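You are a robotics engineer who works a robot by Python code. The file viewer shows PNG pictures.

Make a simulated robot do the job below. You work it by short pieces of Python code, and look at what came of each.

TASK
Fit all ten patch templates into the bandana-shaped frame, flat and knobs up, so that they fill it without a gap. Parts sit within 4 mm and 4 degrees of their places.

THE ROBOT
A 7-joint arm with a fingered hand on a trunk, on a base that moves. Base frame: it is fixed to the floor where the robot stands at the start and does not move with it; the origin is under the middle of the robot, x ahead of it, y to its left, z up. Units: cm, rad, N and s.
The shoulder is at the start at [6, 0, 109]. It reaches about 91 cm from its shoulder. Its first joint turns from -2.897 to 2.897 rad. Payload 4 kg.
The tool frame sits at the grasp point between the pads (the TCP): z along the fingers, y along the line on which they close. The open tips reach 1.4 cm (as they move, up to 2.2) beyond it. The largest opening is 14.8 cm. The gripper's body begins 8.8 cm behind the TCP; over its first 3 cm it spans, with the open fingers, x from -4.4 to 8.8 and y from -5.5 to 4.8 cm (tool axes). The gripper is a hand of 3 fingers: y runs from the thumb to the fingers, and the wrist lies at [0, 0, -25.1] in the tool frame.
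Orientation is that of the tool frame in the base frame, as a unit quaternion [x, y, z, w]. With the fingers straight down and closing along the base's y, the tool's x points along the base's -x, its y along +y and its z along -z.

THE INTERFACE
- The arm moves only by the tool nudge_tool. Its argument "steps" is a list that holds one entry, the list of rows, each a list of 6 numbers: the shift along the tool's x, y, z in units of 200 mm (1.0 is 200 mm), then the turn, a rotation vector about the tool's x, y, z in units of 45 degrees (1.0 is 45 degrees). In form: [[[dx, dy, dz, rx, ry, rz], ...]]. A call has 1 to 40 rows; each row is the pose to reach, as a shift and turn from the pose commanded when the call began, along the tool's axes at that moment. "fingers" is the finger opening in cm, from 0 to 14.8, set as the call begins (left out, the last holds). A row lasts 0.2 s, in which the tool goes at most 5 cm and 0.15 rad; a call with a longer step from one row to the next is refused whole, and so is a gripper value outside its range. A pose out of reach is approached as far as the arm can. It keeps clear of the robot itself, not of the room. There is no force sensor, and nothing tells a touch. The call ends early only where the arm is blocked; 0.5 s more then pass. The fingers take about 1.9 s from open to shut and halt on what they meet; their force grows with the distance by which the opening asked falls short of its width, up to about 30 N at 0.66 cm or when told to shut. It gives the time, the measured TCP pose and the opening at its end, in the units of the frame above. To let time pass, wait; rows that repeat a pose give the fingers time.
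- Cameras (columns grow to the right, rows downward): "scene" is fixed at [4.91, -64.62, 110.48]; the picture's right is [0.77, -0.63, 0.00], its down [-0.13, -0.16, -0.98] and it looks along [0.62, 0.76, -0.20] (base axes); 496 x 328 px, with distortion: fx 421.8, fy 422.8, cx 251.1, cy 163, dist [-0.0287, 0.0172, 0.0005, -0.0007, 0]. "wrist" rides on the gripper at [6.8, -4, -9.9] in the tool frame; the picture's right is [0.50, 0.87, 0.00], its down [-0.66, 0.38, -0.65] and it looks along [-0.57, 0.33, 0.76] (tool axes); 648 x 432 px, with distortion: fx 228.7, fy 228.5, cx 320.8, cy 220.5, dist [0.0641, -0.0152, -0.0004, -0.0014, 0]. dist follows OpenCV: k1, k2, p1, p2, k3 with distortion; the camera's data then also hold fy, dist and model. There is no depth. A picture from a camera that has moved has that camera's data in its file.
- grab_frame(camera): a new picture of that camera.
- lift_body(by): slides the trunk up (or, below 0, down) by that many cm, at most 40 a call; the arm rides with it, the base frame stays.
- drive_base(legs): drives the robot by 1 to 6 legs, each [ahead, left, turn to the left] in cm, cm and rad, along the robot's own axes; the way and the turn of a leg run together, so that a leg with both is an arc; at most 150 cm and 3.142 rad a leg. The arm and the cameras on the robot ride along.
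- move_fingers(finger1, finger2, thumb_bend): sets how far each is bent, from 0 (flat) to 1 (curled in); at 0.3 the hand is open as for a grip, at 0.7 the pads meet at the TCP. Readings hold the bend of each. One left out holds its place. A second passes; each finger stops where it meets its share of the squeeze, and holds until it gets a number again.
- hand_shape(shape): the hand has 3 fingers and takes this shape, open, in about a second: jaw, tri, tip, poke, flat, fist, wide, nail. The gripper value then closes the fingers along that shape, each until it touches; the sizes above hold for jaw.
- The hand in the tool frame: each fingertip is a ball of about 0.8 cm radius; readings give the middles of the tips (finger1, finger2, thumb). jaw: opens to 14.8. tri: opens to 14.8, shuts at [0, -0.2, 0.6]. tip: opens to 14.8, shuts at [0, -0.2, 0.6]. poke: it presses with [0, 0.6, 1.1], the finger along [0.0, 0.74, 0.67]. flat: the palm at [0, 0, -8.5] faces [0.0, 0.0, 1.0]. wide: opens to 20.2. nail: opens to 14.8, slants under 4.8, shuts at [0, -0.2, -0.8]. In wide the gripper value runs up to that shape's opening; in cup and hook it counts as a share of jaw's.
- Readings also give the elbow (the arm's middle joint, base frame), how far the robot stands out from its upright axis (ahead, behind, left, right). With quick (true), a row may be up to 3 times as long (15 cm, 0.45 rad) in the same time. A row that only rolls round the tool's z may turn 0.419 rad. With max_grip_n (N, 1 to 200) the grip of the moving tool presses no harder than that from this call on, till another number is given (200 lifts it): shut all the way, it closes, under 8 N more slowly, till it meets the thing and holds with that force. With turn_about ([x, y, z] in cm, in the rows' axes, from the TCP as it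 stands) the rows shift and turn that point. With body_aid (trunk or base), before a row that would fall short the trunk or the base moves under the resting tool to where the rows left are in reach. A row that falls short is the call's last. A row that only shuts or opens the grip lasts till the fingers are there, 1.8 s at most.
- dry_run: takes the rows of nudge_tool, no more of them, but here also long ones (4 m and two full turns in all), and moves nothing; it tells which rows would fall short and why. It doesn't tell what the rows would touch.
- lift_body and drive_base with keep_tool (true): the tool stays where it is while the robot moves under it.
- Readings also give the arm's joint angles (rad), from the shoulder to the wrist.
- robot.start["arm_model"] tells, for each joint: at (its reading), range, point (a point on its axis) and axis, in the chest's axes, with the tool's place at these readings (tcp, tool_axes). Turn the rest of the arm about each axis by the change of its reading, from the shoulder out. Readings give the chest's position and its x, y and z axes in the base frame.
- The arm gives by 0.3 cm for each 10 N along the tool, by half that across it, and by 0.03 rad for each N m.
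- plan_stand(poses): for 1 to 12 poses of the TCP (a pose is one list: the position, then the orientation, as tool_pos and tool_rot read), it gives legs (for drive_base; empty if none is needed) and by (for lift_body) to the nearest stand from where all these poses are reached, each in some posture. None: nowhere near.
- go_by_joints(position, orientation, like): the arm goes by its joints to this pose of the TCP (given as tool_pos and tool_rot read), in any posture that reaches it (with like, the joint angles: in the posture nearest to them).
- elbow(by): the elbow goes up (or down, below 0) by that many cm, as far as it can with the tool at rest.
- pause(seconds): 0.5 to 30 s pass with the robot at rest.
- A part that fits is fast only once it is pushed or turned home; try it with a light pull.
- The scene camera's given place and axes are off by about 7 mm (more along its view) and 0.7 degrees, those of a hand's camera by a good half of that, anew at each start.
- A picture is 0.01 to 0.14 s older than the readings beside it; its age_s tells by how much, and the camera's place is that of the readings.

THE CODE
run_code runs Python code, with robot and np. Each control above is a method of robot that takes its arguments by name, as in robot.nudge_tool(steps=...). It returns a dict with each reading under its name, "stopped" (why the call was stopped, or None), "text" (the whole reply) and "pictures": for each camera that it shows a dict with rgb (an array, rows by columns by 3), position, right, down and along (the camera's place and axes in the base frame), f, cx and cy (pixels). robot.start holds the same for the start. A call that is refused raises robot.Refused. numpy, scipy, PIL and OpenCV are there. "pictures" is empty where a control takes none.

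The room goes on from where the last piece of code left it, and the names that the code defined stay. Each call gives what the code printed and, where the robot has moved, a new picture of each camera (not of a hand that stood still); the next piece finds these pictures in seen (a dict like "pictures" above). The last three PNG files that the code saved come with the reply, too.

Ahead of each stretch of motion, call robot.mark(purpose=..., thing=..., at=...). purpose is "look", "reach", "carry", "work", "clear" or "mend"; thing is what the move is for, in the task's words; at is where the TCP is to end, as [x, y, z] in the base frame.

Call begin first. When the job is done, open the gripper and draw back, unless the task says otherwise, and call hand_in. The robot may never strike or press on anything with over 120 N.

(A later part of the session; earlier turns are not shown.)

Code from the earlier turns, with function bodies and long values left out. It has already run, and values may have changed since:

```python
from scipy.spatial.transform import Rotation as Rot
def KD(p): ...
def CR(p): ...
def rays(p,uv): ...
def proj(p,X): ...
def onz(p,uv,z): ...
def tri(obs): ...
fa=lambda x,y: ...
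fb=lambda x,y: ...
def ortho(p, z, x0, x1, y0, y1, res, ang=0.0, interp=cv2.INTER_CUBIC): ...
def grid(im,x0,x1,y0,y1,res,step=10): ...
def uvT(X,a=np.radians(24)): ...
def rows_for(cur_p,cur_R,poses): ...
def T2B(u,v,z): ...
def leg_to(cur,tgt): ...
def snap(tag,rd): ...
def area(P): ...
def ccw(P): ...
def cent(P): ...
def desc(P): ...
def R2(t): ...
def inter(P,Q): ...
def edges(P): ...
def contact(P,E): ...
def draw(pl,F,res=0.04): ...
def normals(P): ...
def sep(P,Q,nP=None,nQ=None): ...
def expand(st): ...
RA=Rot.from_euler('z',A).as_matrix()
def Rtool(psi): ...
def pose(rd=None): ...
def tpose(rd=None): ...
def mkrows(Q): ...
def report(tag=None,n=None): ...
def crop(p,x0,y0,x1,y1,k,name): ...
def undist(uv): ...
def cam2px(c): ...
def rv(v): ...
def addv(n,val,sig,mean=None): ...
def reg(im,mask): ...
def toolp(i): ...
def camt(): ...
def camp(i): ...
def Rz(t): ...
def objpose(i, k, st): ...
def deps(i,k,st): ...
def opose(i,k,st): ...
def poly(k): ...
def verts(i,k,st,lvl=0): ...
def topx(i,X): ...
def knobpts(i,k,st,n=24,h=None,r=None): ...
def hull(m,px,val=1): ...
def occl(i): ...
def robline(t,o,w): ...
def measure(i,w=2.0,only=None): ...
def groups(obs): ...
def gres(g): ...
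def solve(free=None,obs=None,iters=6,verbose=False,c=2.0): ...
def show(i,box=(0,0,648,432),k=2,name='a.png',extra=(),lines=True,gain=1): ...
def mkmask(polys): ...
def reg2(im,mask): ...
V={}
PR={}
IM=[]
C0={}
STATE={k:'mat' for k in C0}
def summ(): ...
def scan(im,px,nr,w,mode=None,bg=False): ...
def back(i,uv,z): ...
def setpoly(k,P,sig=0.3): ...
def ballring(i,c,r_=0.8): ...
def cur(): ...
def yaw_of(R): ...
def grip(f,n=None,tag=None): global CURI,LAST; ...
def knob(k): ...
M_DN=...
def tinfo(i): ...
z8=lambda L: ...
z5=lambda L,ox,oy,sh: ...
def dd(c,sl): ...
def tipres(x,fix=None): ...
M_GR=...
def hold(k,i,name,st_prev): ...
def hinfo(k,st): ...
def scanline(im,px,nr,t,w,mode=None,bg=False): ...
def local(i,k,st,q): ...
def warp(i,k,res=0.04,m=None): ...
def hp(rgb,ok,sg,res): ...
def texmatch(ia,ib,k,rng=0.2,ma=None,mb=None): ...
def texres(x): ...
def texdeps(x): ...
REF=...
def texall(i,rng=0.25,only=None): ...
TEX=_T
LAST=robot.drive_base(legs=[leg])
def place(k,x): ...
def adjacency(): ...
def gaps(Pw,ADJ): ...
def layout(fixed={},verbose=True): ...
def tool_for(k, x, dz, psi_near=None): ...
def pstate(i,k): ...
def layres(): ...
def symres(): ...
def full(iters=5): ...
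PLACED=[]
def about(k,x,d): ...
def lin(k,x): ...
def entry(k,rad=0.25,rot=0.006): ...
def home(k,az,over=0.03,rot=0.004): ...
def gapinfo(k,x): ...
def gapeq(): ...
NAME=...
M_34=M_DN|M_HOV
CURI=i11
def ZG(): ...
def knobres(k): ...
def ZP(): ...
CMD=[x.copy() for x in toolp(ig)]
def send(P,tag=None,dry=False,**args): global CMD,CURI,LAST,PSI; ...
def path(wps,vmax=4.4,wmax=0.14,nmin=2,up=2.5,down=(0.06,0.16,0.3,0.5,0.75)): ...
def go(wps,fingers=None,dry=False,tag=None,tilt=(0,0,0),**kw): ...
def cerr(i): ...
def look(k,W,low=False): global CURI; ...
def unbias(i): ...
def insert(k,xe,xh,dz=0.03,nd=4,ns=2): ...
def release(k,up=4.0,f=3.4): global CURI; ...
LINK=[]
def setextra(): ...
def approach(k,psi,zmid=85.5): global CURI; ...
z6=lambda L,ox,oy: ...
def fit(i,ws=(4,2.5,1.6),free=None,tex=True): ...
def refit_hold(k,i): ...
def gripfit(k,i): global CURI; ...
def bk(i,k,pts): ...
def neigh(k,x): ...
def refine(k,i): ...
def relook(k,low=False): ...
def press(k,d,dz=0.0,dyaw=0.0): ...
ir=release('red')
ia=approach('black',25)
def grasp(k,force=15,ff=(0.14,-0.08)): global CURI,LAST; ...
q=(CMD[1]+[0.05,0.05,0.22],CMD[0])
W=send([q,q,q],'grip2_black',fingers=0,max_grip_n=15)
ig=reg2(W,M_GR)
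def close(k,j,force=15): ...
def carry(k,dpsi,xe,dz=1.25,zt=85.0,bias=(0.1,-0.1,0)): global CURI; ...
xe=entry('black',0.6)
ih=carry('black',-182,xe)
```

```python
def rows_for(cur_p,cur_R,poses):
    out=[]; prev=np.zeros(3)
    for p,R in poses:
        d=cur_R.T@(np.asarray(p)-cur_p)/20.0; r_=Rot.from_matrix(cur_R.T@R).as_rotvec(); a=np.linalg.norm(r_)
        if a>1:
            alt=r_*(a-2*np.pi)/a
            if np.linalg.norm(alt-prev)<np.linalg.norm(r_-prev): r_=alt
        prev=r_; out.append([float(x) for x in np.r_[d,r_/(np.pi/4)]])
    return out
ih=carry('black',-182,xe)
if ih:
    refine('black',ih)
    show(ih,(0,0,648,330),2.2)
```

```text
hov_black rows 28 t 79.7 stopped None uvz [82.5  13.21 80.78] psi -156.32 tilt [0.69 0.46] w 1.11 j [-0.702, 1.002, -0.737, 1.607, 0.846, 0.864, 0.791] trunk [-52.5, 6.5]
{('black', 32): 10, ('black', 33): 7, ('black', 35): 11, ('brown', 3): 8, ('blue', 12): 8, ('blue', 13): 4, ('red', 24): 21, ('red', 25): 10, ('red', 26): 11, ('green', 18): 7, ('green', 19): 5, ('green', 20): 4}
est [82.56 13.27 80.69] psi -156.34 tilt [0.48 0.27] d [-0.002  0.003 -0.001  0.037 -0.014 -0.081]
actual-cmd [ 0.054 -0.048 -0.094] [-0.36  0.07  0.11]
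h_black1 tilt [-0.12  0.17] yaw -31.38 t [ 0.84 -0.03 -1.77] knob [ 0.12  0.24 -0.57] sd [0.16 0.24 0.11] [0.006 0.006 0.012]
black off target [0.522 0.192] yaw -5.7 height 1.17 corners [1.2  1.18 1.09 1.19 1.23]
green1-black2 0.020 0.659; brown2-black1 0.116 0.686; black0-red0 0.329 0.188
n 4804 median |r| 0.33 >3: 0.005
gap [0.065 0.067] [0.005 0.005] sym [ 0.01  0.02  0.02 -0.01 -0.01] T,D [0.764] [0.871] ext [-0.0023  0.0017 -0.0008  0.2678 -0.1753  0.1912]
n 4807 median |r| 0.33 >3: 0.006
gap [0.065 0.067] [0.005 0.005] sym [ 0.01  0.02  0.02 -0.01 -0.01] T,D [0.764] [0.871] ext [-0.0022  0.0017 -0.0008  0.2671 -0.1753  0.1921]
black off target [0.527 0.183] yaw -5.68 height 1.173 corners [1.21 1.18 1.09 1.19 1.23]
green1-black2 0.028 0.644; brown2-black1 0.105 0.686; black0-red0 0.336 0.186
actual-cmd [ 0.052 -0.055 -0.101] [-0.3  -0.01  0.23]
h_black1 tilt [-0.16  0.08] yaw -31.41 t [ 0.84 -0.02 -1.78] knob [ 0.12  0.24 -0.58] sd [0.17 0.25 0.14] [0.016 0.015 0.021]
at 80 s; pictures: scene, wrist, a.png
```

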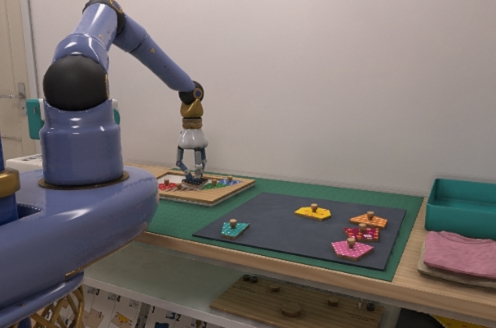

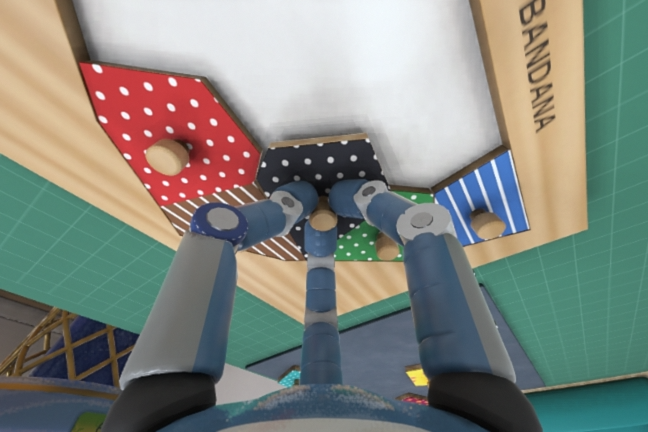

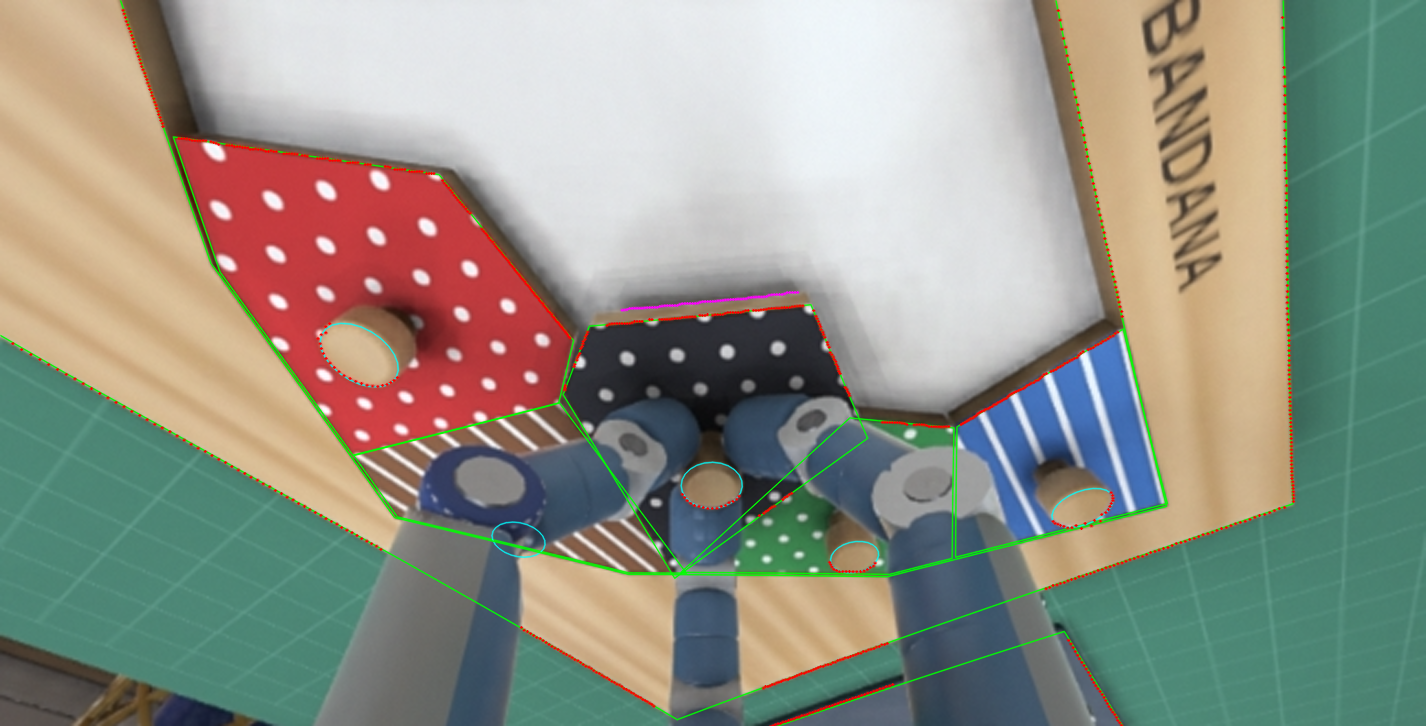

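```python
def trim(k,xe,dz=1.1,n=2):
    i=CURI; ub=unbias(i); we,tl=tool_for(k,xe,dz); q=ub(we,tl); R,p=CMD; rr=Rot.from_matrix(q[1]@R.T).as_rotvec()
    P=[(p+(q[0]-p)*f,rv(rr*f)@R) for f in ([0.6,1.0] if n==2 else [1.0,1.0])]
    W=send(P,'trim_'+k); return look(k,W)
xe=entry('black',0.6); ih=trim('black',xe)
```

```text
entry [0.567 0.199 0.001 0.176]
trim_black rows 2 t 80.6 stopped None uvz [82.61 13.19 80.74] psi -150.88 tilt [-0.11 -0.01] w 1.07 j [-0.686, 1.005, -0.721, 1.59, 0.815, 0.873, 0.719] trunk [-52.5, 6.5]
{('black', 32): 10, ('black', 33): 7, ('black', 35): 12, ('brown', 3): 13, ('blue', 12): 4, ('red', 24): 21, ('red', 25): 10, ('red', 26): 11, ('green', 18): 6, ('green', 19): 3, ('green', 20): 2}
est [82.62 13.15 80.59] psi -150.71 tilt [-0.16  0.04] d [ 0.    -0.     0.002 -0.012 -0.024 -0.138]
actual-cmd [ 0.083 -0.203 -0.124] [-0.09  0.16  0.03]
h_black2 tilt [0.13 0.89] yaw -30.16 t [ 0.82 -0.01 -1.81] knob [ 0.11  0.23 -0.6 ] sd [0.15 0.15 0.08] [0.006 0.004 0.011]
black off target [0.619 0.07 ] yaw 1.09 height 1.052 corners [1.07 1.04 0.98 1.09 1.11]
green1-black2 0.059 -0.055; brown2-black1 0.794 0.679; black0-red0 0.292 0.314
at 81 s; pictures: scene, wrist
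```

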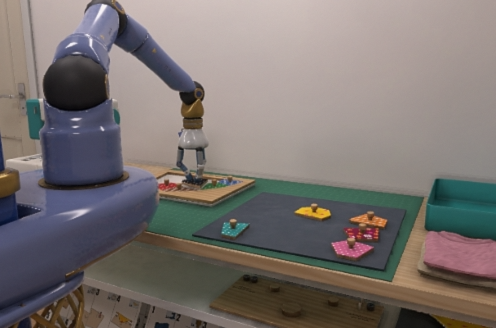

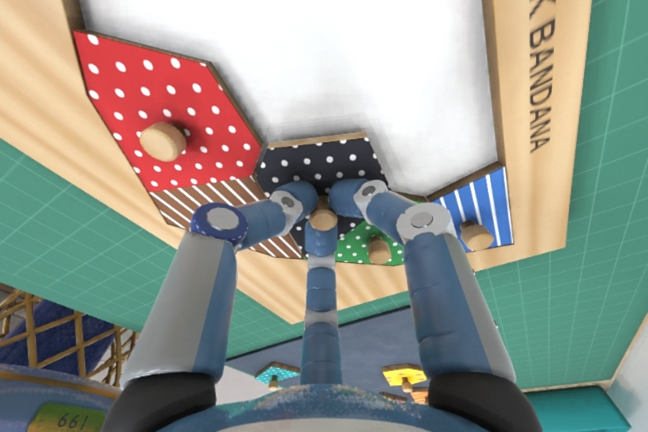

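```python
def insert(k,xe,xh,dz=0.02,slide=(0.45,0.85,1.0)):
    i=CURI; ub=unbias(i); R,p=toolp(i); we,tl=tool_for(k,xe,dz); wh,_=tool_for(k,xh,dz); P=[]
    for f in (0.0,0.05,0.35,0.7,0.95):
        P.append(ub(np.r_[we[:2],p[2]+(we[2]-p[2])*f,we[3]],tl))
    for f in slide: P.append(ub(we+(wh-we)*f,tl))
    W=send(P,'in_'+k); return look(k,W,low=True)
xe=entry('black',1.2,rot=0.002); gapinfo('black',xe); xh=home('black',225,over=0.1)
ii=insert('black',xe,xh,dz=0.06,slide=(0.2,0.5,0.75,0.92,1.0))
show(ii,(160,60,480,300),4,lines=False,gain=1.4)
```

```text
entry [1.114e+00 4.470e-01 1.000e-03 2.540e-01]
green1-black2 0.254 0.254; brown2-black1 1.116 1.110; black0-red0 0.259 0.254
home [-0.156 -0.205  0.   ] gaps [-0.    0.    0.   -0.    0.14  0.14]
in_black rows 10 t 83.1 stopped None uvz [82.02 12.87 79.76] psi -151.91 tilt [-0.67 -0.49] w 1.08 j [-0.688, 1.012, -0.712, 1.611, 0.817, 0.855, 0.731] trunk [-52.5, 6.5]
{('black', 32): 11, ('black', 33): 7, ('black', 35): 12, ('brown', 3): 14, ('blue', 12): 9, ('blue', 13): 5, ('red', 24): 21, ('red', 25): 11, ('red', 26): 11, ('green', 18): 7, ('green', 19): 5, ('green', 20): 4}
est [81.87 12.88 79.71] psi -151.79 tilt [-0.69 -0.43] d [ 0.     0.     0.002 -0.063 -0.014 -0.007]
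actual-cmd [ 0.156 -0.139 -0.007] [-0.21  0.    0.03]
h_black3 tilt [0.48 0.53] yaw -28.89 t [ 0.8   0.01 -1.8 ] knob [ 0.08  0.23 -0.59] sd [0.4  0.44 0.21] [0.01  0.01  0.019]
black off target [-0.129 -0.208] yaw 1.27 height 0.19 corners [0.14 0.16 0.24 0.21 0.17]
green1-black2 0.033 -0.101; brown2-black1 0.124 -0.011; black0-red0 0.127 0.154
at 83 s; pictures: scene, wrist, a.png
```

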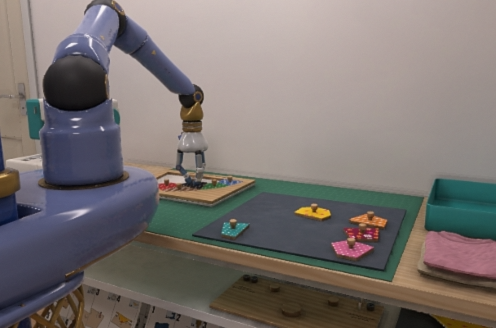

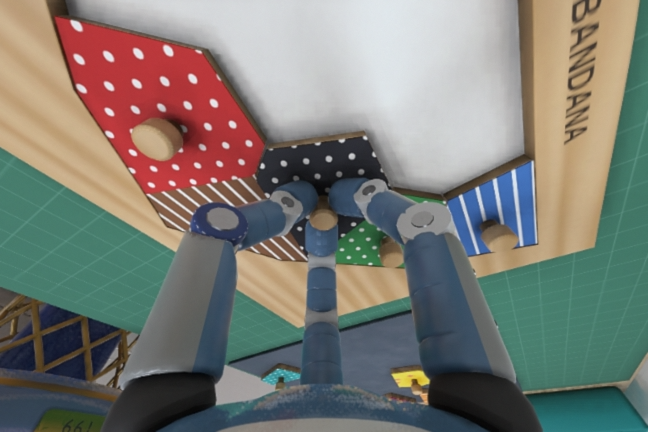

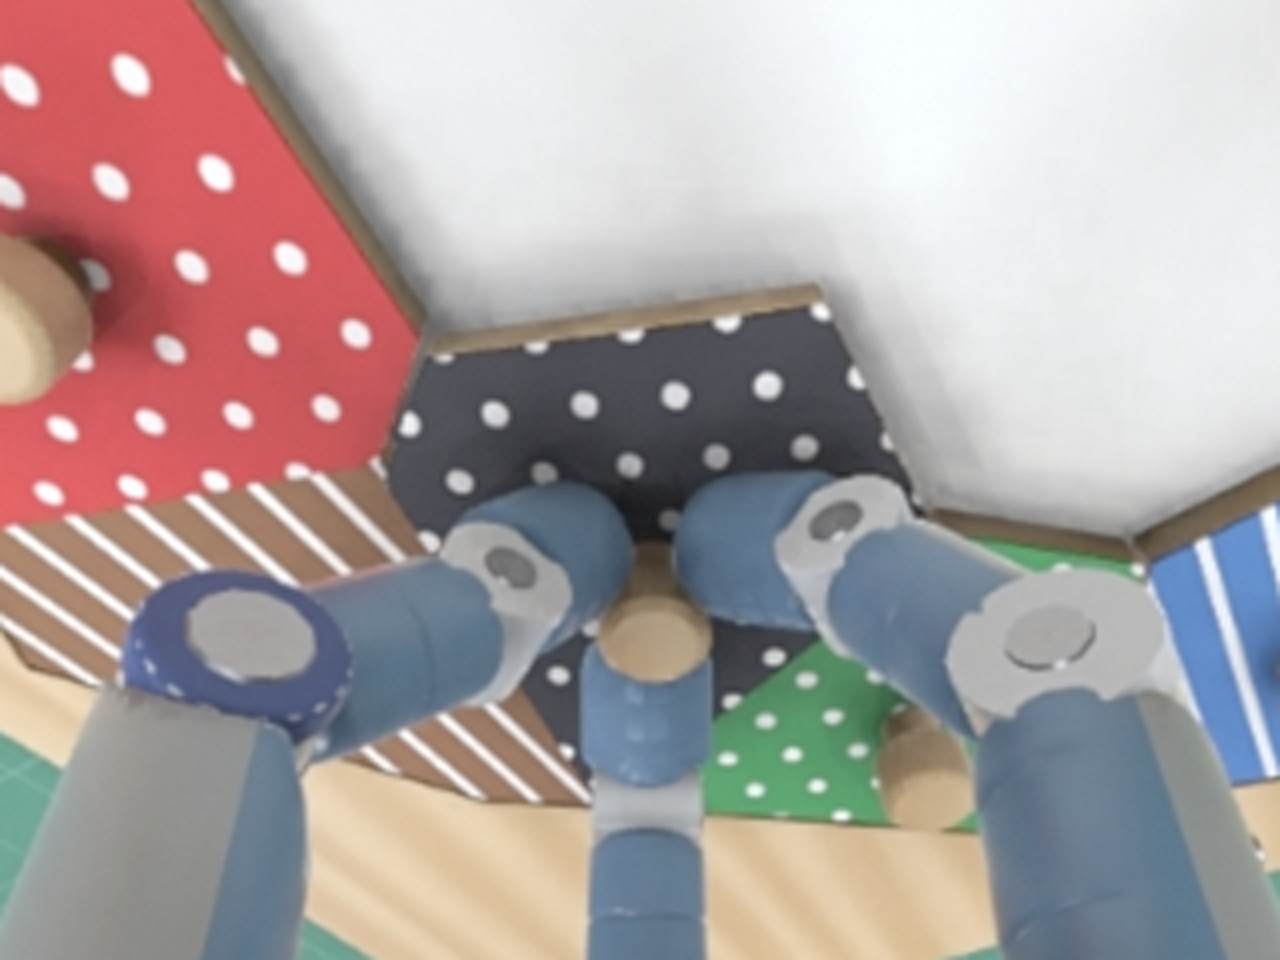

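```python
def renew(tag,i=None):
    for n in PLACED:
        old=STATE[n]; st='p_%s_%s'%(n,tag); addv(st,V[old],[0.04,0.04,0.006]); STATE[n]=st; LINK.append((old,st))
        if i is not None: IM[i]['st'][n]=st
    setextra()
renew('inblack',ii); TEX[:]=[x for x in TEX if x['b']!=ii]
fit(ii,(2,1.6),free=[STATE[n] for n in PLACED]+[STATE['black']])
for n in PLACED: pstate(ii,n)
x=pstate(ii,'black'); gapinfo('black',x); gapinfo('green',V[STATE['green']])
robot.mark(purpose='work',thing=NAME['black'],at=[float(x) for x in RA@(toolp(ii)[1]+[0,0,-0.15])])
ii=press('black',[-0.04,0.0],dz=-0.17,dyaw=np.radians(-1.3))
```

```text
brown off target [-0.056 -0.054] yaw 0.16 height 0.0 corners [0. 0. 0. 0. 0.]
blue off target [ 0.099 -0.062] yaw 0.31 height 0.0 corners [0. 0. 0. 0.]
green off target [ 0.053 -0.076] yaw -0.12 height 0.0 corners [0. 0. 0. 0. 0.]
red off target [-0.144 -0.116] yaw 0.12 height 0.0 corners [0. 0. 0. 0. 0. 0.]
black off target [-0.132 -0.211] yaw 1.25 height 0.188 corners [0.14 0.16 0.23 0.21 0.16]
green1-black2 0.034 -0.110; brown2-black1 0.108 -0.019; black0-red0 0.126 0.153
blue2-green4 0.090 0.121; green2-frame3 0.050 0.045; green3-frame4 0.002 -0.003; green9-brown2 0.053 0.190
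press_black rows 2 t 84.1 stopped None uvz [81.88 12.96 79.53] psi -153.34 tilt [-0.67 -0.48] w 1.08 j [-0.689, 1.016, -0.712, 1.613, 0.824, 0.852, 0.75] trunk [-52.5, 6.5]
{('black', 32): 11, ('black', 33): 7, ('black', 35): 12, ('brown', 3): 14, ('blue', 12): 10, ('blue', 13): 6, ('red', 24): 21, ('red', 25): 10, ('red', 26): 11, ('green', 18): 9, ('green', 19): 7, ('green', 20): 6}
est [81.8  12.91 79.45] psi -153.11 tilt [-0.68 -0.41] d [ 0.001 -0.001  0.003 -0.024  0.074 -0.018]
actual-cmd [ 0.122 -0.101 -0.099] [-0.21 -0.01  0.01]
h_black4 tilt [0.59 0.63] yaw -28.31 t [ 0.79  0.02 -1.79] knob [ 0.07  0.23 -0.58] sd [0.39 0.44 0.2 ] [0.01  0.01  0.019]
black off target [-0.199 -0.17 ] yaw 0.53 height -0.064 corners [-0.12 -0.11 -0.02 -0.03 -0.08]
green1-black2 0.069 0.002; brown2-black1 -0.018 -0.070; black0-red0 0.073 0.082
at 84 s; pictures: scene, wrist
```

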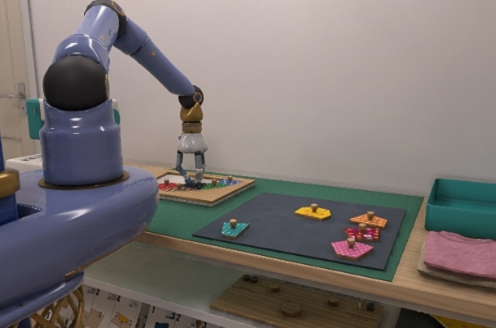

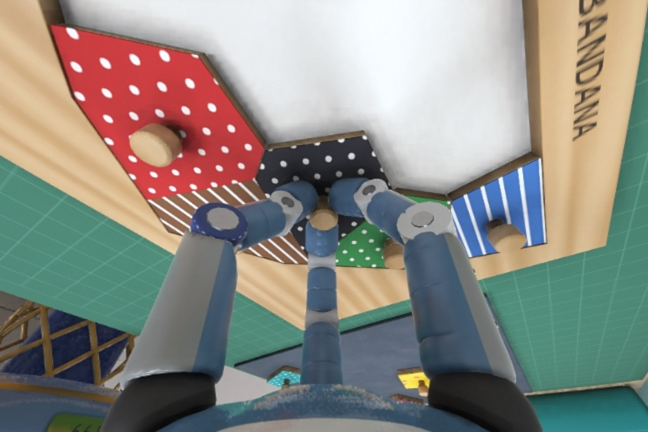

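```python
ir=release('black'); show(ir,(120,20,520,290),3.4,'a.png',lines=False,gain=1.3)
ia=approach('yellow',-153); print(desc(poly('yellow')))
show(ia,(210,60,450,250),5,'b.png')
def ZG(): return V['Zmat'][0]+V['T'][0]+2.08
ig=grasp('yellow',ff=(0.1,-0.08))
if ig: show(ig,(190,60,450,270),5,'c.png')
```

```text
black off target [-0.199 -0.17 ] yaw 0.53 height -0.064 corners [-0.12 -0.11 -0.02 -0.03 -0.08]
rel_black rows 6 t 86.7 stopped None uvz [81.75 12.84 83.55] psi -153.29 tilt [-0.56 -0.36] w 3.38 j [-0.717, 0.939, -0.756, 1.625, 0.768, 0.913, 0.782] trunk [-52.5, 6.5]
{('black', 32): 25, ('black', 33): 9, ('black', 35): 12, ('brown', 3): 4, ('blue', 12): 4, ('blue', 13): 2, ('red', 24): 21, ('red', 25): 11, ('red', 26): 11, ('green', 18): 9, ('green', 19): 6, ('green', 20): 5}
actual-cmd [ 0.051 -0.1   -0.063] [-0.28 -0.04 -0.08]
n 6013 median |r| 0.33 >3: 0.005
gap [0.067 0.069] [0.005 0.005] sym [ 0.01  0.02  0.01 -0.01 -0.02] T,D [0.764] [0.872] ext [-0.0022  0.0018 -0.0007  0.2605 -0.1808  0.1936]
brown off target [-0.075 -0.046] yaw -0.02 height 0.0 corners [0. 0. 0. 0. 0.]
blue off target [ 0.085 -0.068] yaw 0.17 height 0.0 corners [0. 0. 0. 0.]
green off target [ 0.039 -0.068] yaw 0.16 height 0.0 corners [0. 0. 0. 0. 0.]
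red off target [-0.141 -0.088] yaw -0.02 height 0.0 corners [0. 0. 0. 0. 0. 0.]
black off target [-0.178 -0.099] yaw 0.29 height 0.0 corners [0. 0. 0. 0. 0.]
green1-black2 0.103 0.092; brown2-black1 0.006 -0.041; black0-red0 0.051 0.058
hover_yellow rows 13 t 89.8 stopped None uvz [ 75.16 -28.22  84.31] psi -153.19 tilt [ 0.01 -0.46] w 3.38 j [0.141, 0.953, -0.747, 1.555, 0.75, 0.934, -0.023] trunk [-52.5, 6.5]
n 6149 median |r| 0.34 >3: 0.005
gap [0.067 0.069] [0.005 0.005] sym [ 0.01  0.02  0.01 -0.01 -0.02] T,D [0.768] [0.872] ext [-0.0022  0.0017 -0.0007  0.2585 -0.182   0.1924]
est [ 75.04 -28.2   84.26] psi -153.14 tilt [ 0.02 -0.4 ] d [ 0.001 -0.001  0.001 -0.089  0.048  0.019]
actual-cmd [ 0.026 -0.025  0.263] [-0.4  -0.02 -0.14]
<131> 4.38 <96> 7.77 <98> 3.49 <138> 3.75 <125> 4.38 <132> 3.23
down_yellow rows 5 t 91.2 stopped None uvz [ 74.83 -28.07  79.57] psi -153.19 tilt [ 0.01 -0.46] w 3.38 j [0.166, 1.037, -0.703, 1.555, 0.815, 0.859, -0.063] trunk [-52.5, 6.5]
est [ 74.81 -28.13  79.54] psi -153.18 tilt [-0.04 -0.41] d [ 0.001 -0.    -0.001 -0.014 -0.004 -0.011]
actual-cmd [-0.09  -0.048  0.21 ] [-0.41  0.04 -0.18]
knob [ 75.02 -28.18] moved [-0.046  0.026 -0.002]
grip_yellow rows 2 t 93.0 stopped None uvz [ 74.84 -28.08  79.58] psi -153.19 tilt [ 0.01 -0.46] w 1.14 j [0.166, 1.037, -0.703, 1.555, 0.815, 0.859, -0.065] trunk [-52.5, 6.5]
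[[1.24, 0.66, 0.58], [-1.2, 0.73, 0.54], [-0.04, -1.18, 0.52]]
{('yellow', 41): 3}
est [ 74.85 -28.15  79.51] psi -153.18 tilt [-0.04 -0.47] d [ 0.     0.    -0.001  0.02  -0.014 -0.062]
h_yellow0 tilt [-0.4   0.25] yaw 155.57 t [-0.7   0.2  -2.17] knob [ 0.02  0.12 -0.97] sd [0. 0. 0.] [0. 0. 0.]
shift on gripping [-0.083 -0.104  0.043]
at 93 s; pictures: scene, wrist, a.png, b.png, c.png
```

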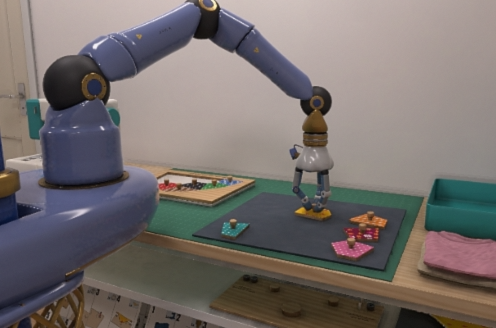

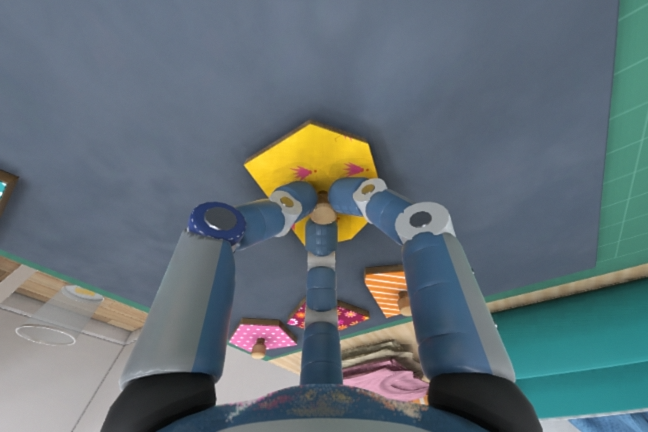

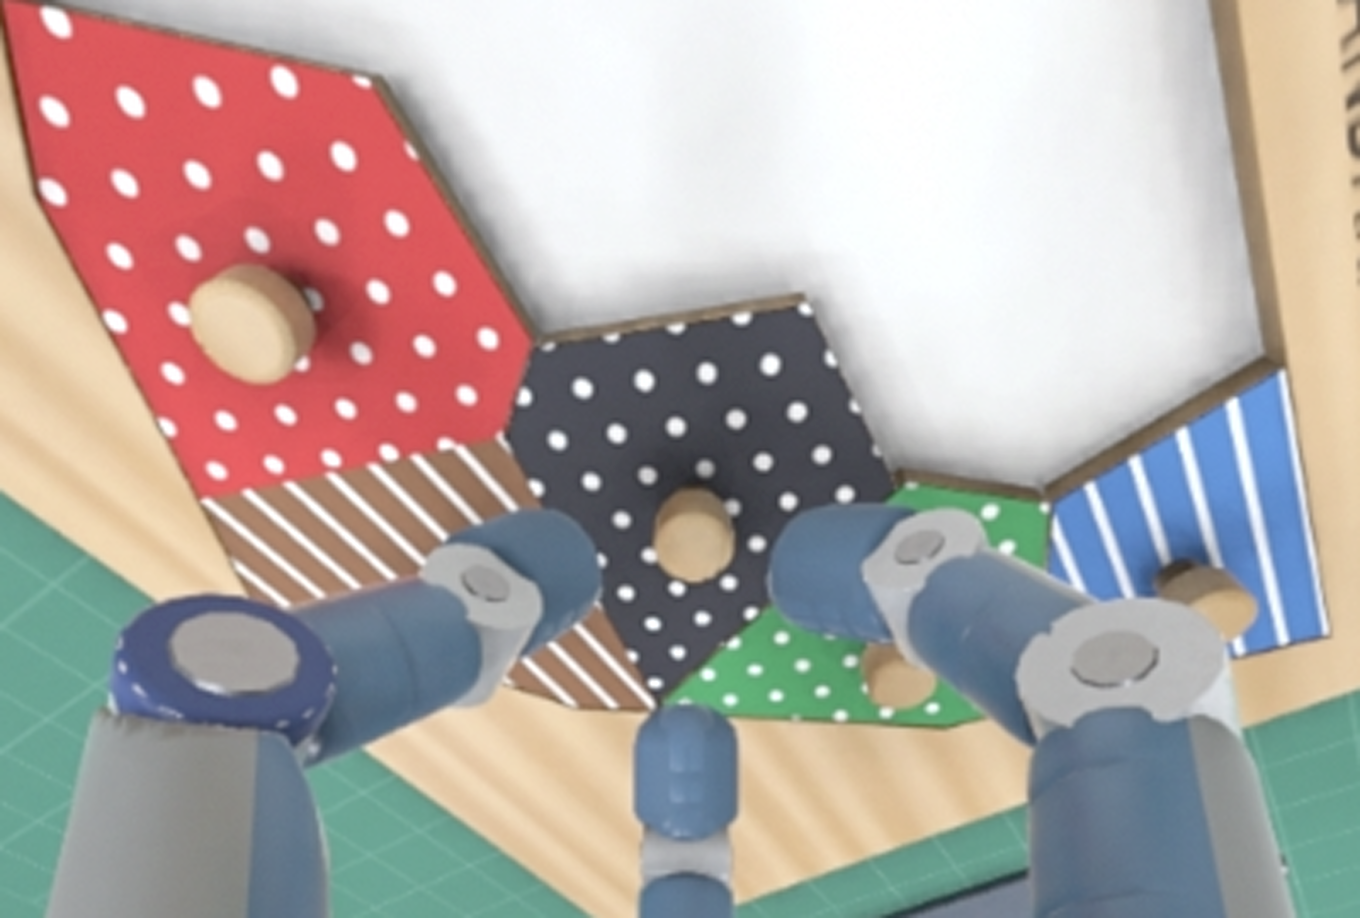

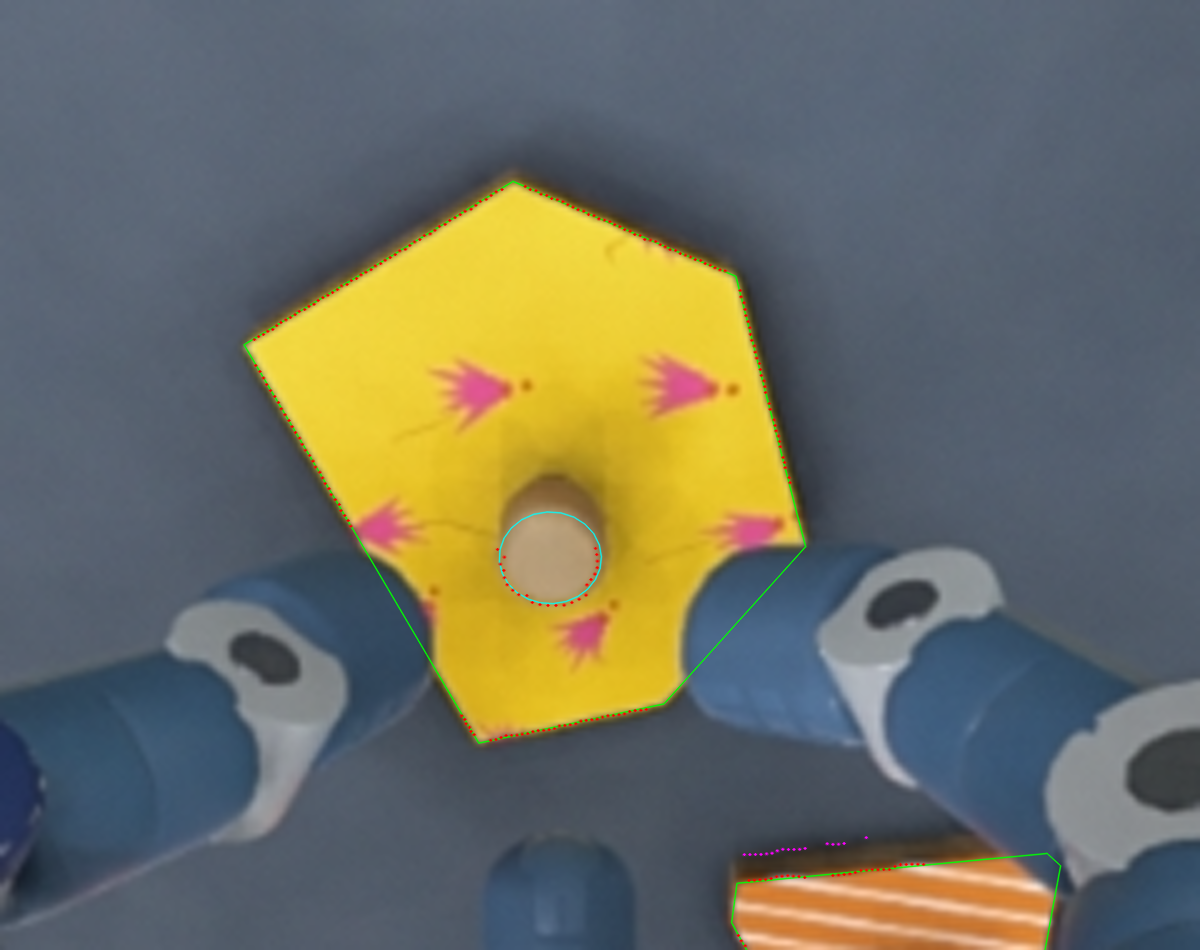

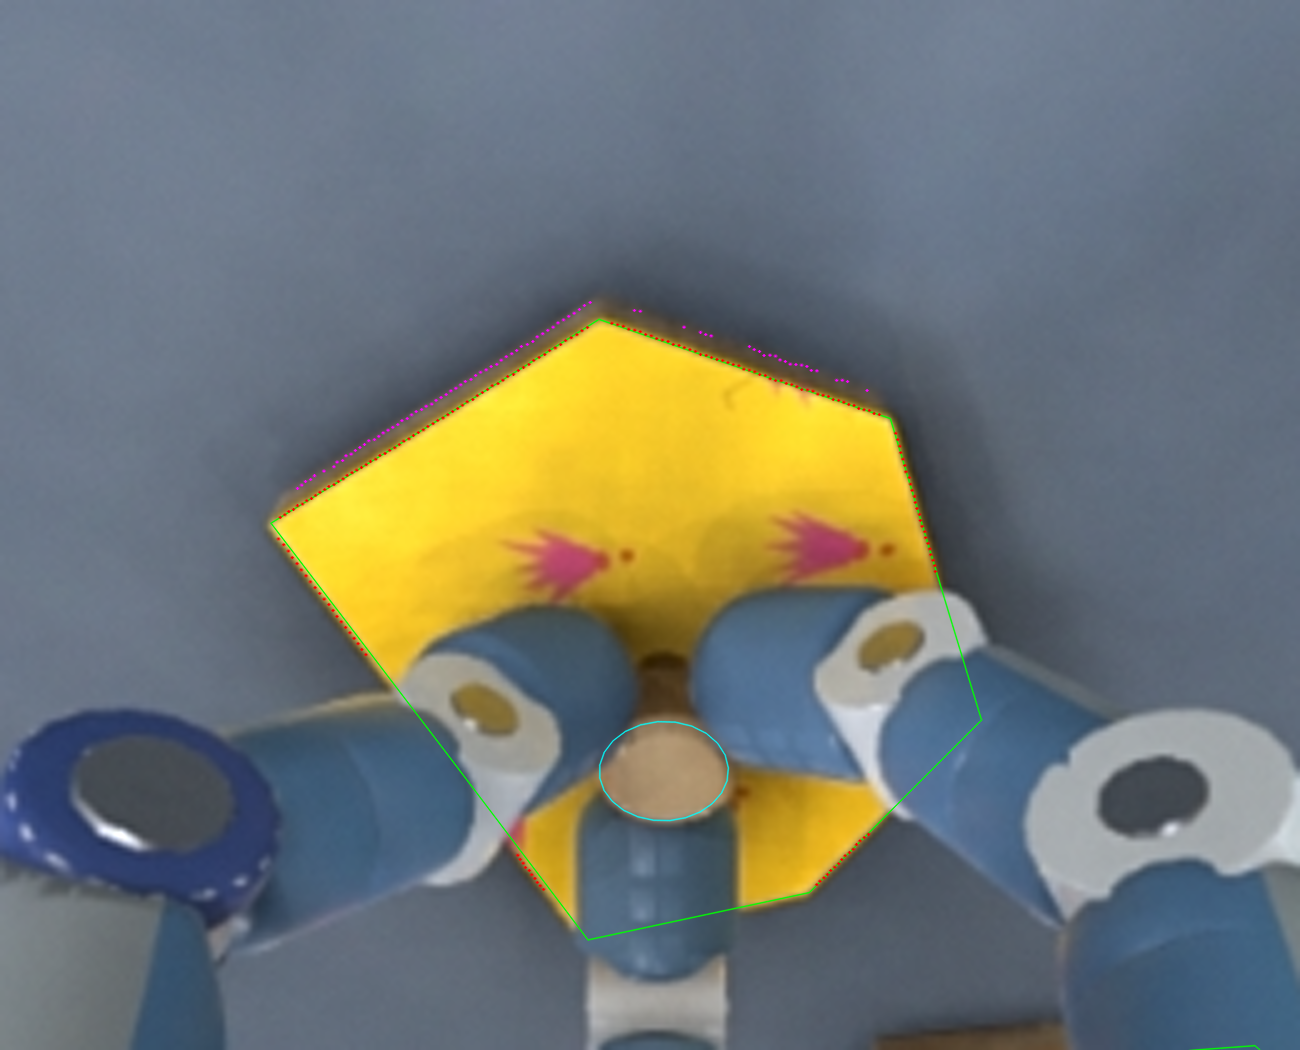

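```python
xe=entry('yellow',0.35,rot=0.002); gapinfo('yellow',xe)
ih=carry('yellow',191,xe)
if ih:
    refine('yellow',ih)
    show(ih,(0,0,648,330),2.2)
```

```text
entry [-0.08   0.16   0.001  0.153]
blue1-yellow0 0.301 0.304; green0-yellow5 0.154 0.165; black3-yellow4 0.154 0.164; yellow1-frame5 0.153 0.153
hov_yellow rows 29 t 99.3 stopped None uvz [89.6  12.64 80.98] psi 35.17 tilt [0.19 0.37] w 1.15 j [-0.178, 1.011, -0.014, 1.244, 0.021, 0.883, -2.014] trunk [-52.5, 6.5]
{('black', 32): 24, ('black', 33): 13, ('black', 35): 11, ('brown', 3): 23, ('yellow', 41): 2, ('yellow', 42): 2, ('yellow', 43): 5, ('blue', 12): 11, ('blue', 13): 4, ('red', 24): 22, ('red', 25): 9, ('red', 26): 11, ('green', 18): 14, ('green', 19): 8, ('green', 20): 6}
est [89.58 12.72 81.02] psi 35.13 tilt [0.31 0.33] d [ 0.    -0.001 -0.    -0.004  0.043  0.069]
actual-cmd [ 0.133 -0.229 -0.14 ] [-0.42 -0.29 -0.28]
h_yellow1 tilt [-1.35 -0.11] yaw 154.73 t [-0.69  0.21 -2.15] knob [ 0.04  0.14 -0.95] sd [0.12 0.18 0.1 ] [0.006 0.004 0.012]
yellow off target [-0.018  0.034] yaw -1.09 height 1.134 corners [1.16 1.24 1.15 1.07 1.03 1.08]
blue1-yellow0 0.126 0.190; green0-yellow5 0.071 0.127; black3-yellow4 0.186 0.256; yellow1-frame5 0.146 0.039
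n 6671 median |r| 0.34 >3: 0.005
gap [0.067 0.068] [0.005 0.005] sym [ 0.    0.01  0.02 -0.01 -0.02] T,D [0.766] [0.872] ext [-0.0022  0.0017 -0.0006  0.2592 -0.1803  0.1951]
n 6670 median |r| 0.34 >3: 0.005
gap [0.067 0.068] [0.005 0.005] sym [ 0.    0.01  0.02 -0.01 -0.02] T,D [0.766] [0.872] ext [-0.0022  0.0017 -0.0006  0.2593 -0.1801  0.195 ]
yellow off target [-0.012  0.036] yaw -1.07 height 1.128 corners [1.15 1.23 1.14 1.07 1.04 1.08]
blue1-yellow0 0.125 0.189; green0-yellow5 0.070 0.125; black3-yellow4 0.187 0.256; yellow1-frame5 0.135 0.032
actual-cmd [ 0.136 -0.231 -0.145] [-0.41 -0.28 -0.28]
h_yellow1 tilt [-1.26 -0.07] yaw 154.76 t [-0.69  0.21 -2.16] knob [ 0.04  0.14 -0.95] sd [0.14 0.19 0.12] [0.017 0.016 0.019]
at 99 s; pictures: scene, wrist, a.png
```

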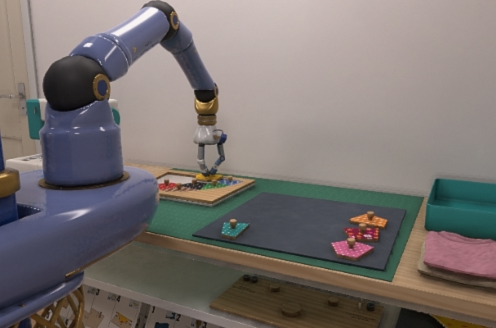

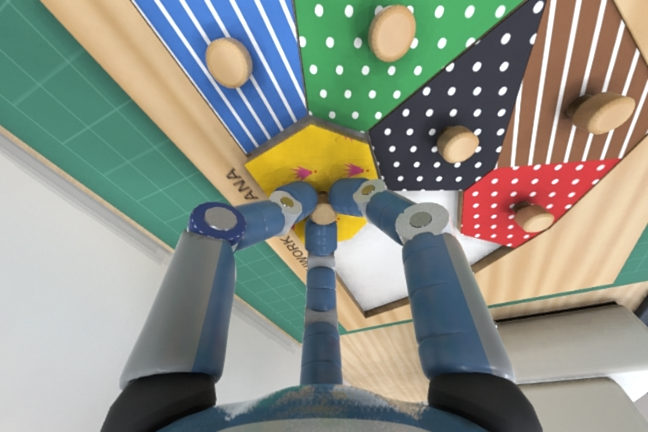

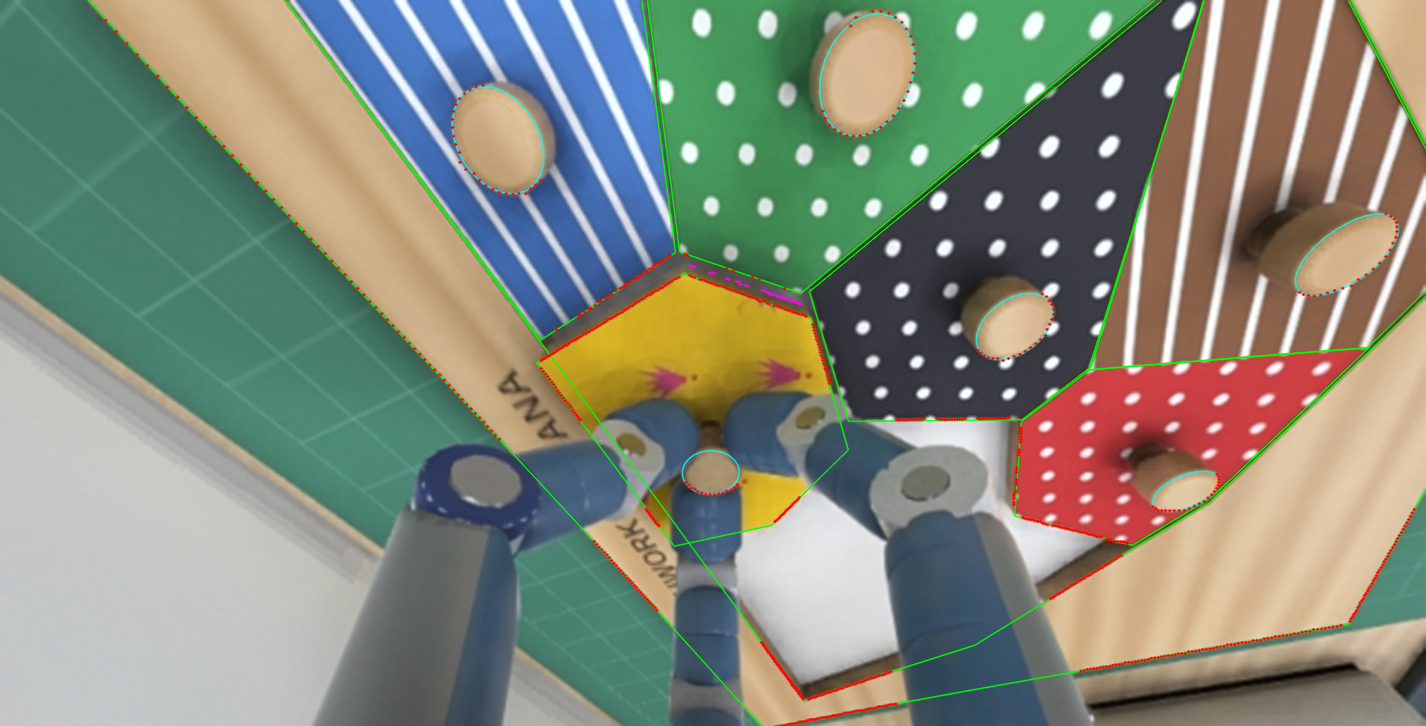

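```python
xe=about('yellow',entry('yellow',0.35,rot=0.002),np.array([-0.02,0.12,0])); gapinfo('yellow',xe); xh=home('yellow',-68,over=0.1)
ii=insert('yellow',xe,xh,dz=0.0)
show(ii,(160,60,480,300),4,lines=False,gain=1.2)
```

```text
entry [-0.079  0.162  0.     0.149]
blue1-yellow0 0.421 0.426; green0-yellow5 0.223 0.235; black3-yellow4 0.126 0.138; yellow1-frame5 0.168 0.168
home [ 0.071 -0.124  0.001] gaps [-0.    0.    0.04  0.05  0.31  0.32 -0.    0.  ]
in_yellow rows 8 t 101.2 stopped None uvz [89.67 12.76 79.87] psi 36.34 tilt [-1.05  1.15] w 1.16 j [-0.155, 1.054, 0.005, 1.192, 0.023, 0.911, -2.051] trunk [-52.5, 6.5]
{('black', 32): 24, ('black', 33): 13, ('black', 35): 11, ('brown', 3): 21, ('yellow', 41): 2, ('yellow', 42): 2, ('yellow', 43): 5, ('blue', 12): 11, ('blue', 13): 4, ('red', 24): 22, ('red', 25): 9, ('red', 26): 11, ('green', 18): 15, ('green', 19): 9, ('green', 20): 7}
est [89.79 12.58 79.87] psi 36.44 tilt [-1.05  1.13] d [ 0.    -0.001  0.     0.022 -0.121  0.036]
actual-cmd [ 0.175 -0.098 -0.158] [-0.25 -0.03 -0.07]
h_yellow2 tilt [-1.64 -0.74] yaw 154.35 t [-0.71  0.23 -2.11] knob [-0.    0.17 -0.9 ] sd [0.31 0.94 0.39] [0.018 0.011 0.03 ]
yellow off target [ 0.107 -0.085] yaw -0.16 height 0.039 corners [ 0.01  0.05  0.09  0.06  0.02 -0.  ]
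blue1-yellow0 0.029 0.044; green0-yellow5 0.091 0.110; black3-yellow4 0.335 0.356; yellow1-frame5 -0.026 -0.043
at 101 s; pictures: scene, wrist, a.png
```

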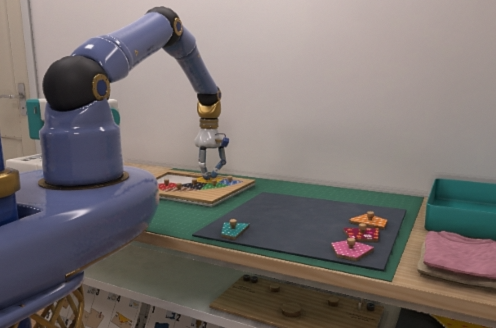

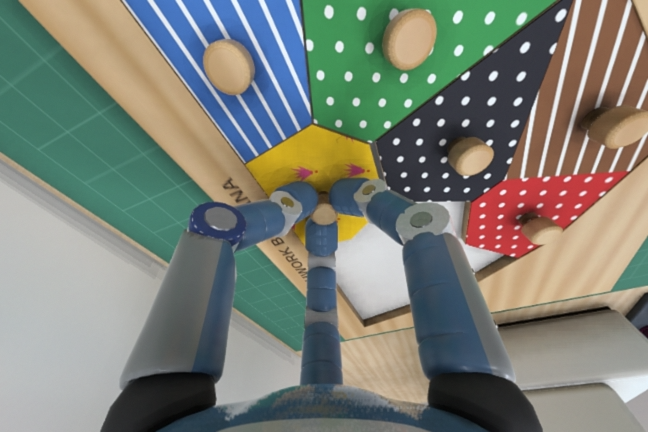

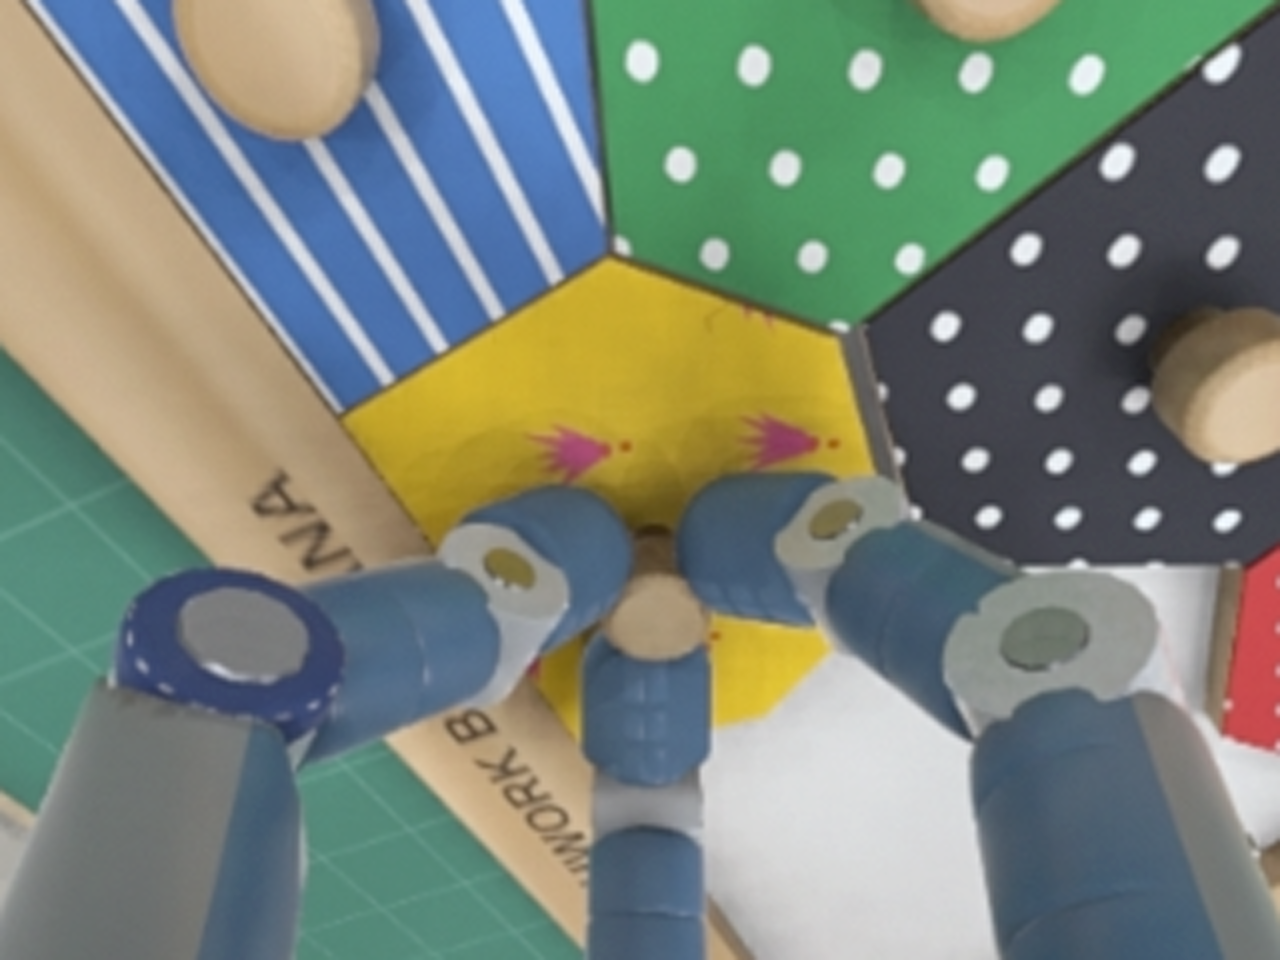

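```python
ir=release('yellow'); show(ir,(120,20,520,290),3.4,'a.png',lines=False,gain=1.2)
ia=approach('pink',-70); print(desc(poly('pink')))
if ia:
    show(ia,(210,60,450,250),5,'b.png')
    def ZG(): return V['Zmat'][0]+V['T'][0]+2.0
    ig=grasp('pink',ff=(0.1,-0.08))
    if ig: show(ig,(190,60,450,270),5,'c.png')
```

```text
yellow off target [ 0.107 -0.085] yaw -0.16 height 0.039 corners [ 0.01  0.05  0.09  0.06  0.02 -0.  ]
rel_yellow rows 6 t 103.8 stopped None uvz [89.75 12.46 83.98] psi 36.34 tilt [-1.05  1.15] w 3.39 j [-0.166, 0.977, -0.014, 1.211, 0.04, 0.969, -2.059] trunk [-52.5, 6.5]
{('black', 32): 21, ('black', 33): 10, ('black', 35): 7, ('brown', 3): 26, ('yellow', 41): 7, ('yellow', 42): 2, ('yellow', 43): 2, ('blue', 12): 14, ('blue', 13): 5, ('red', 24): 16, ('red', 25): 7, ('red', 26): 9, ('green', 18): 17, ('green', 19): 10, ('green', 20): 7}
actual-cmd [ 0.079 -0.137 -0.215] [-0.27 -0.15 -0.07]
n 7516 median |r| 0.32 >3: 0.005
gap [0.068 0.069] [0.005 0.005] sym [ 0.    0.01  0.02 -0.02 -0.01] T,D [0.767] [0.872] ext [-0.0022  0.0017 -0.0007  0.2598 -0.1813  0.1953]
brown off target [-0.067 -0.033] yaw -0.02 height 0.0 corners [0. 0. 0. 0. 0.]
blue off target [ 0.09  -0.066] yaw 0.1 height 0.0 corners [0. 0. 0. 0.]
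green off target [ 0.049 -0.074] yaw 0.15 height 0.0 corners [0. 0. 0. 0. 0.]
red off target [-0.131 -0.086] yaw -0.02 height 0.0 corners [0. 0. 0. 0. 0. 0.]
black off target [-0.166 -0.101] yaw 0.24 height 0.0 corners [0. 0. 0. 0. 0.]
yellow off target [ 0.101 -0.135] yaw -0.04 height 0.0 corners [0. 0. 0. 0. 0. 0.]
blue1-yellow0 -0.011 -0.005; green0-yellow5 0.055 0.070; black3-yellow4 0.330 0.341; yellow1-frame5 -0.025 -0.030
hover_pink rows 18 t 108.0 stopped None uvz [ 56.95 -42.07  84.29] psi -70.17 tilt [ 0.23 -0.41] w 3.39 j [0.749, 0.82, -0.468, 1.637, 0.478, 0.794, -1.763] trunk [-52.5, 6.5]
n 7657 median |r| 0.32 >3: 0.005
gap [0.067 0.069] [0.005 0.005] sym [ 0.    0.01  0.02 -0.02 -0.01] T,D [0.767] [0.872] ext [-0.0022  0.0017 -0.0007  0.2604 -0.1814  0.1944]
est [ 57.   -42.1   84.19] psi -69.94 tilt [ 0.12 -0.39] d [ 0.     0.     0.003  0.053  0.039 -0.048]
actual-cmd [0.004 0.043 0.186] [-0.39 -0.12  0.06]
<109> 5.17 <121> 3.76 <104> 6.70 <89> 5.47 <117> 4.24
down_pink rows 5 t 109.3 stopped None uvz [ 56.82 -42.15  79.45] psi -70.02 tilt [ 0.15 -0.33] w 3.39 j [0.787, 0.909, -0.414, 1.632, 0.511, 0.705, -1.789] trunk [-52.5, 6.5]
est [ 56.87 -42.14  79.42] psi -70.0 tilt [ 0.1  -0.32] d [ 0.     0.    -0.     0.01  -0.006 -0.036]
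actual-cmd [-0.011 -0.051  0.169] [-0.32 -0.1  -0.  ]
knob [ 56.99 -42.14] moved [ 0.008 -0.003  0.001]
grip_pink rows 2 t 111.0 stopped None uvz [ 56.84 -42.15  79.46] psi -70.02 tilt [ 0.23 -0.41] w 1.45 j [0.785, 0.909, -0.414, 1.632, 0.511, 0.703, -1.789] trunk [-52.5, 6.5]
[[1.14, 0.6, 0.45], [-1.1, 0.68, 0.56], [0.02, -1.36, 0.59]]
{('mag', 2): 3, ('mag', 18): 11, ('pink', 47): 7, ('pink', 48): 5}
est [ 56.94 -42.18  79.34] psi -69.91 tilt [ 0.28 -0.44] d [-0.001 -0.002  0.001  0.059 -0.04  -0.124]
h_pink0 tilt [-0.12  0.51] yaw 70.93 t [ 0.13  0.3  -2.01] knob [-0.03 -0.06 -0.81] sd [0. 0. 0.] [0. 0. 0.]
shift on gripping [-0.118 -0.032  0.017]
at 111 s; pictures: scene, wrist, a.png, b.png, c.png
```

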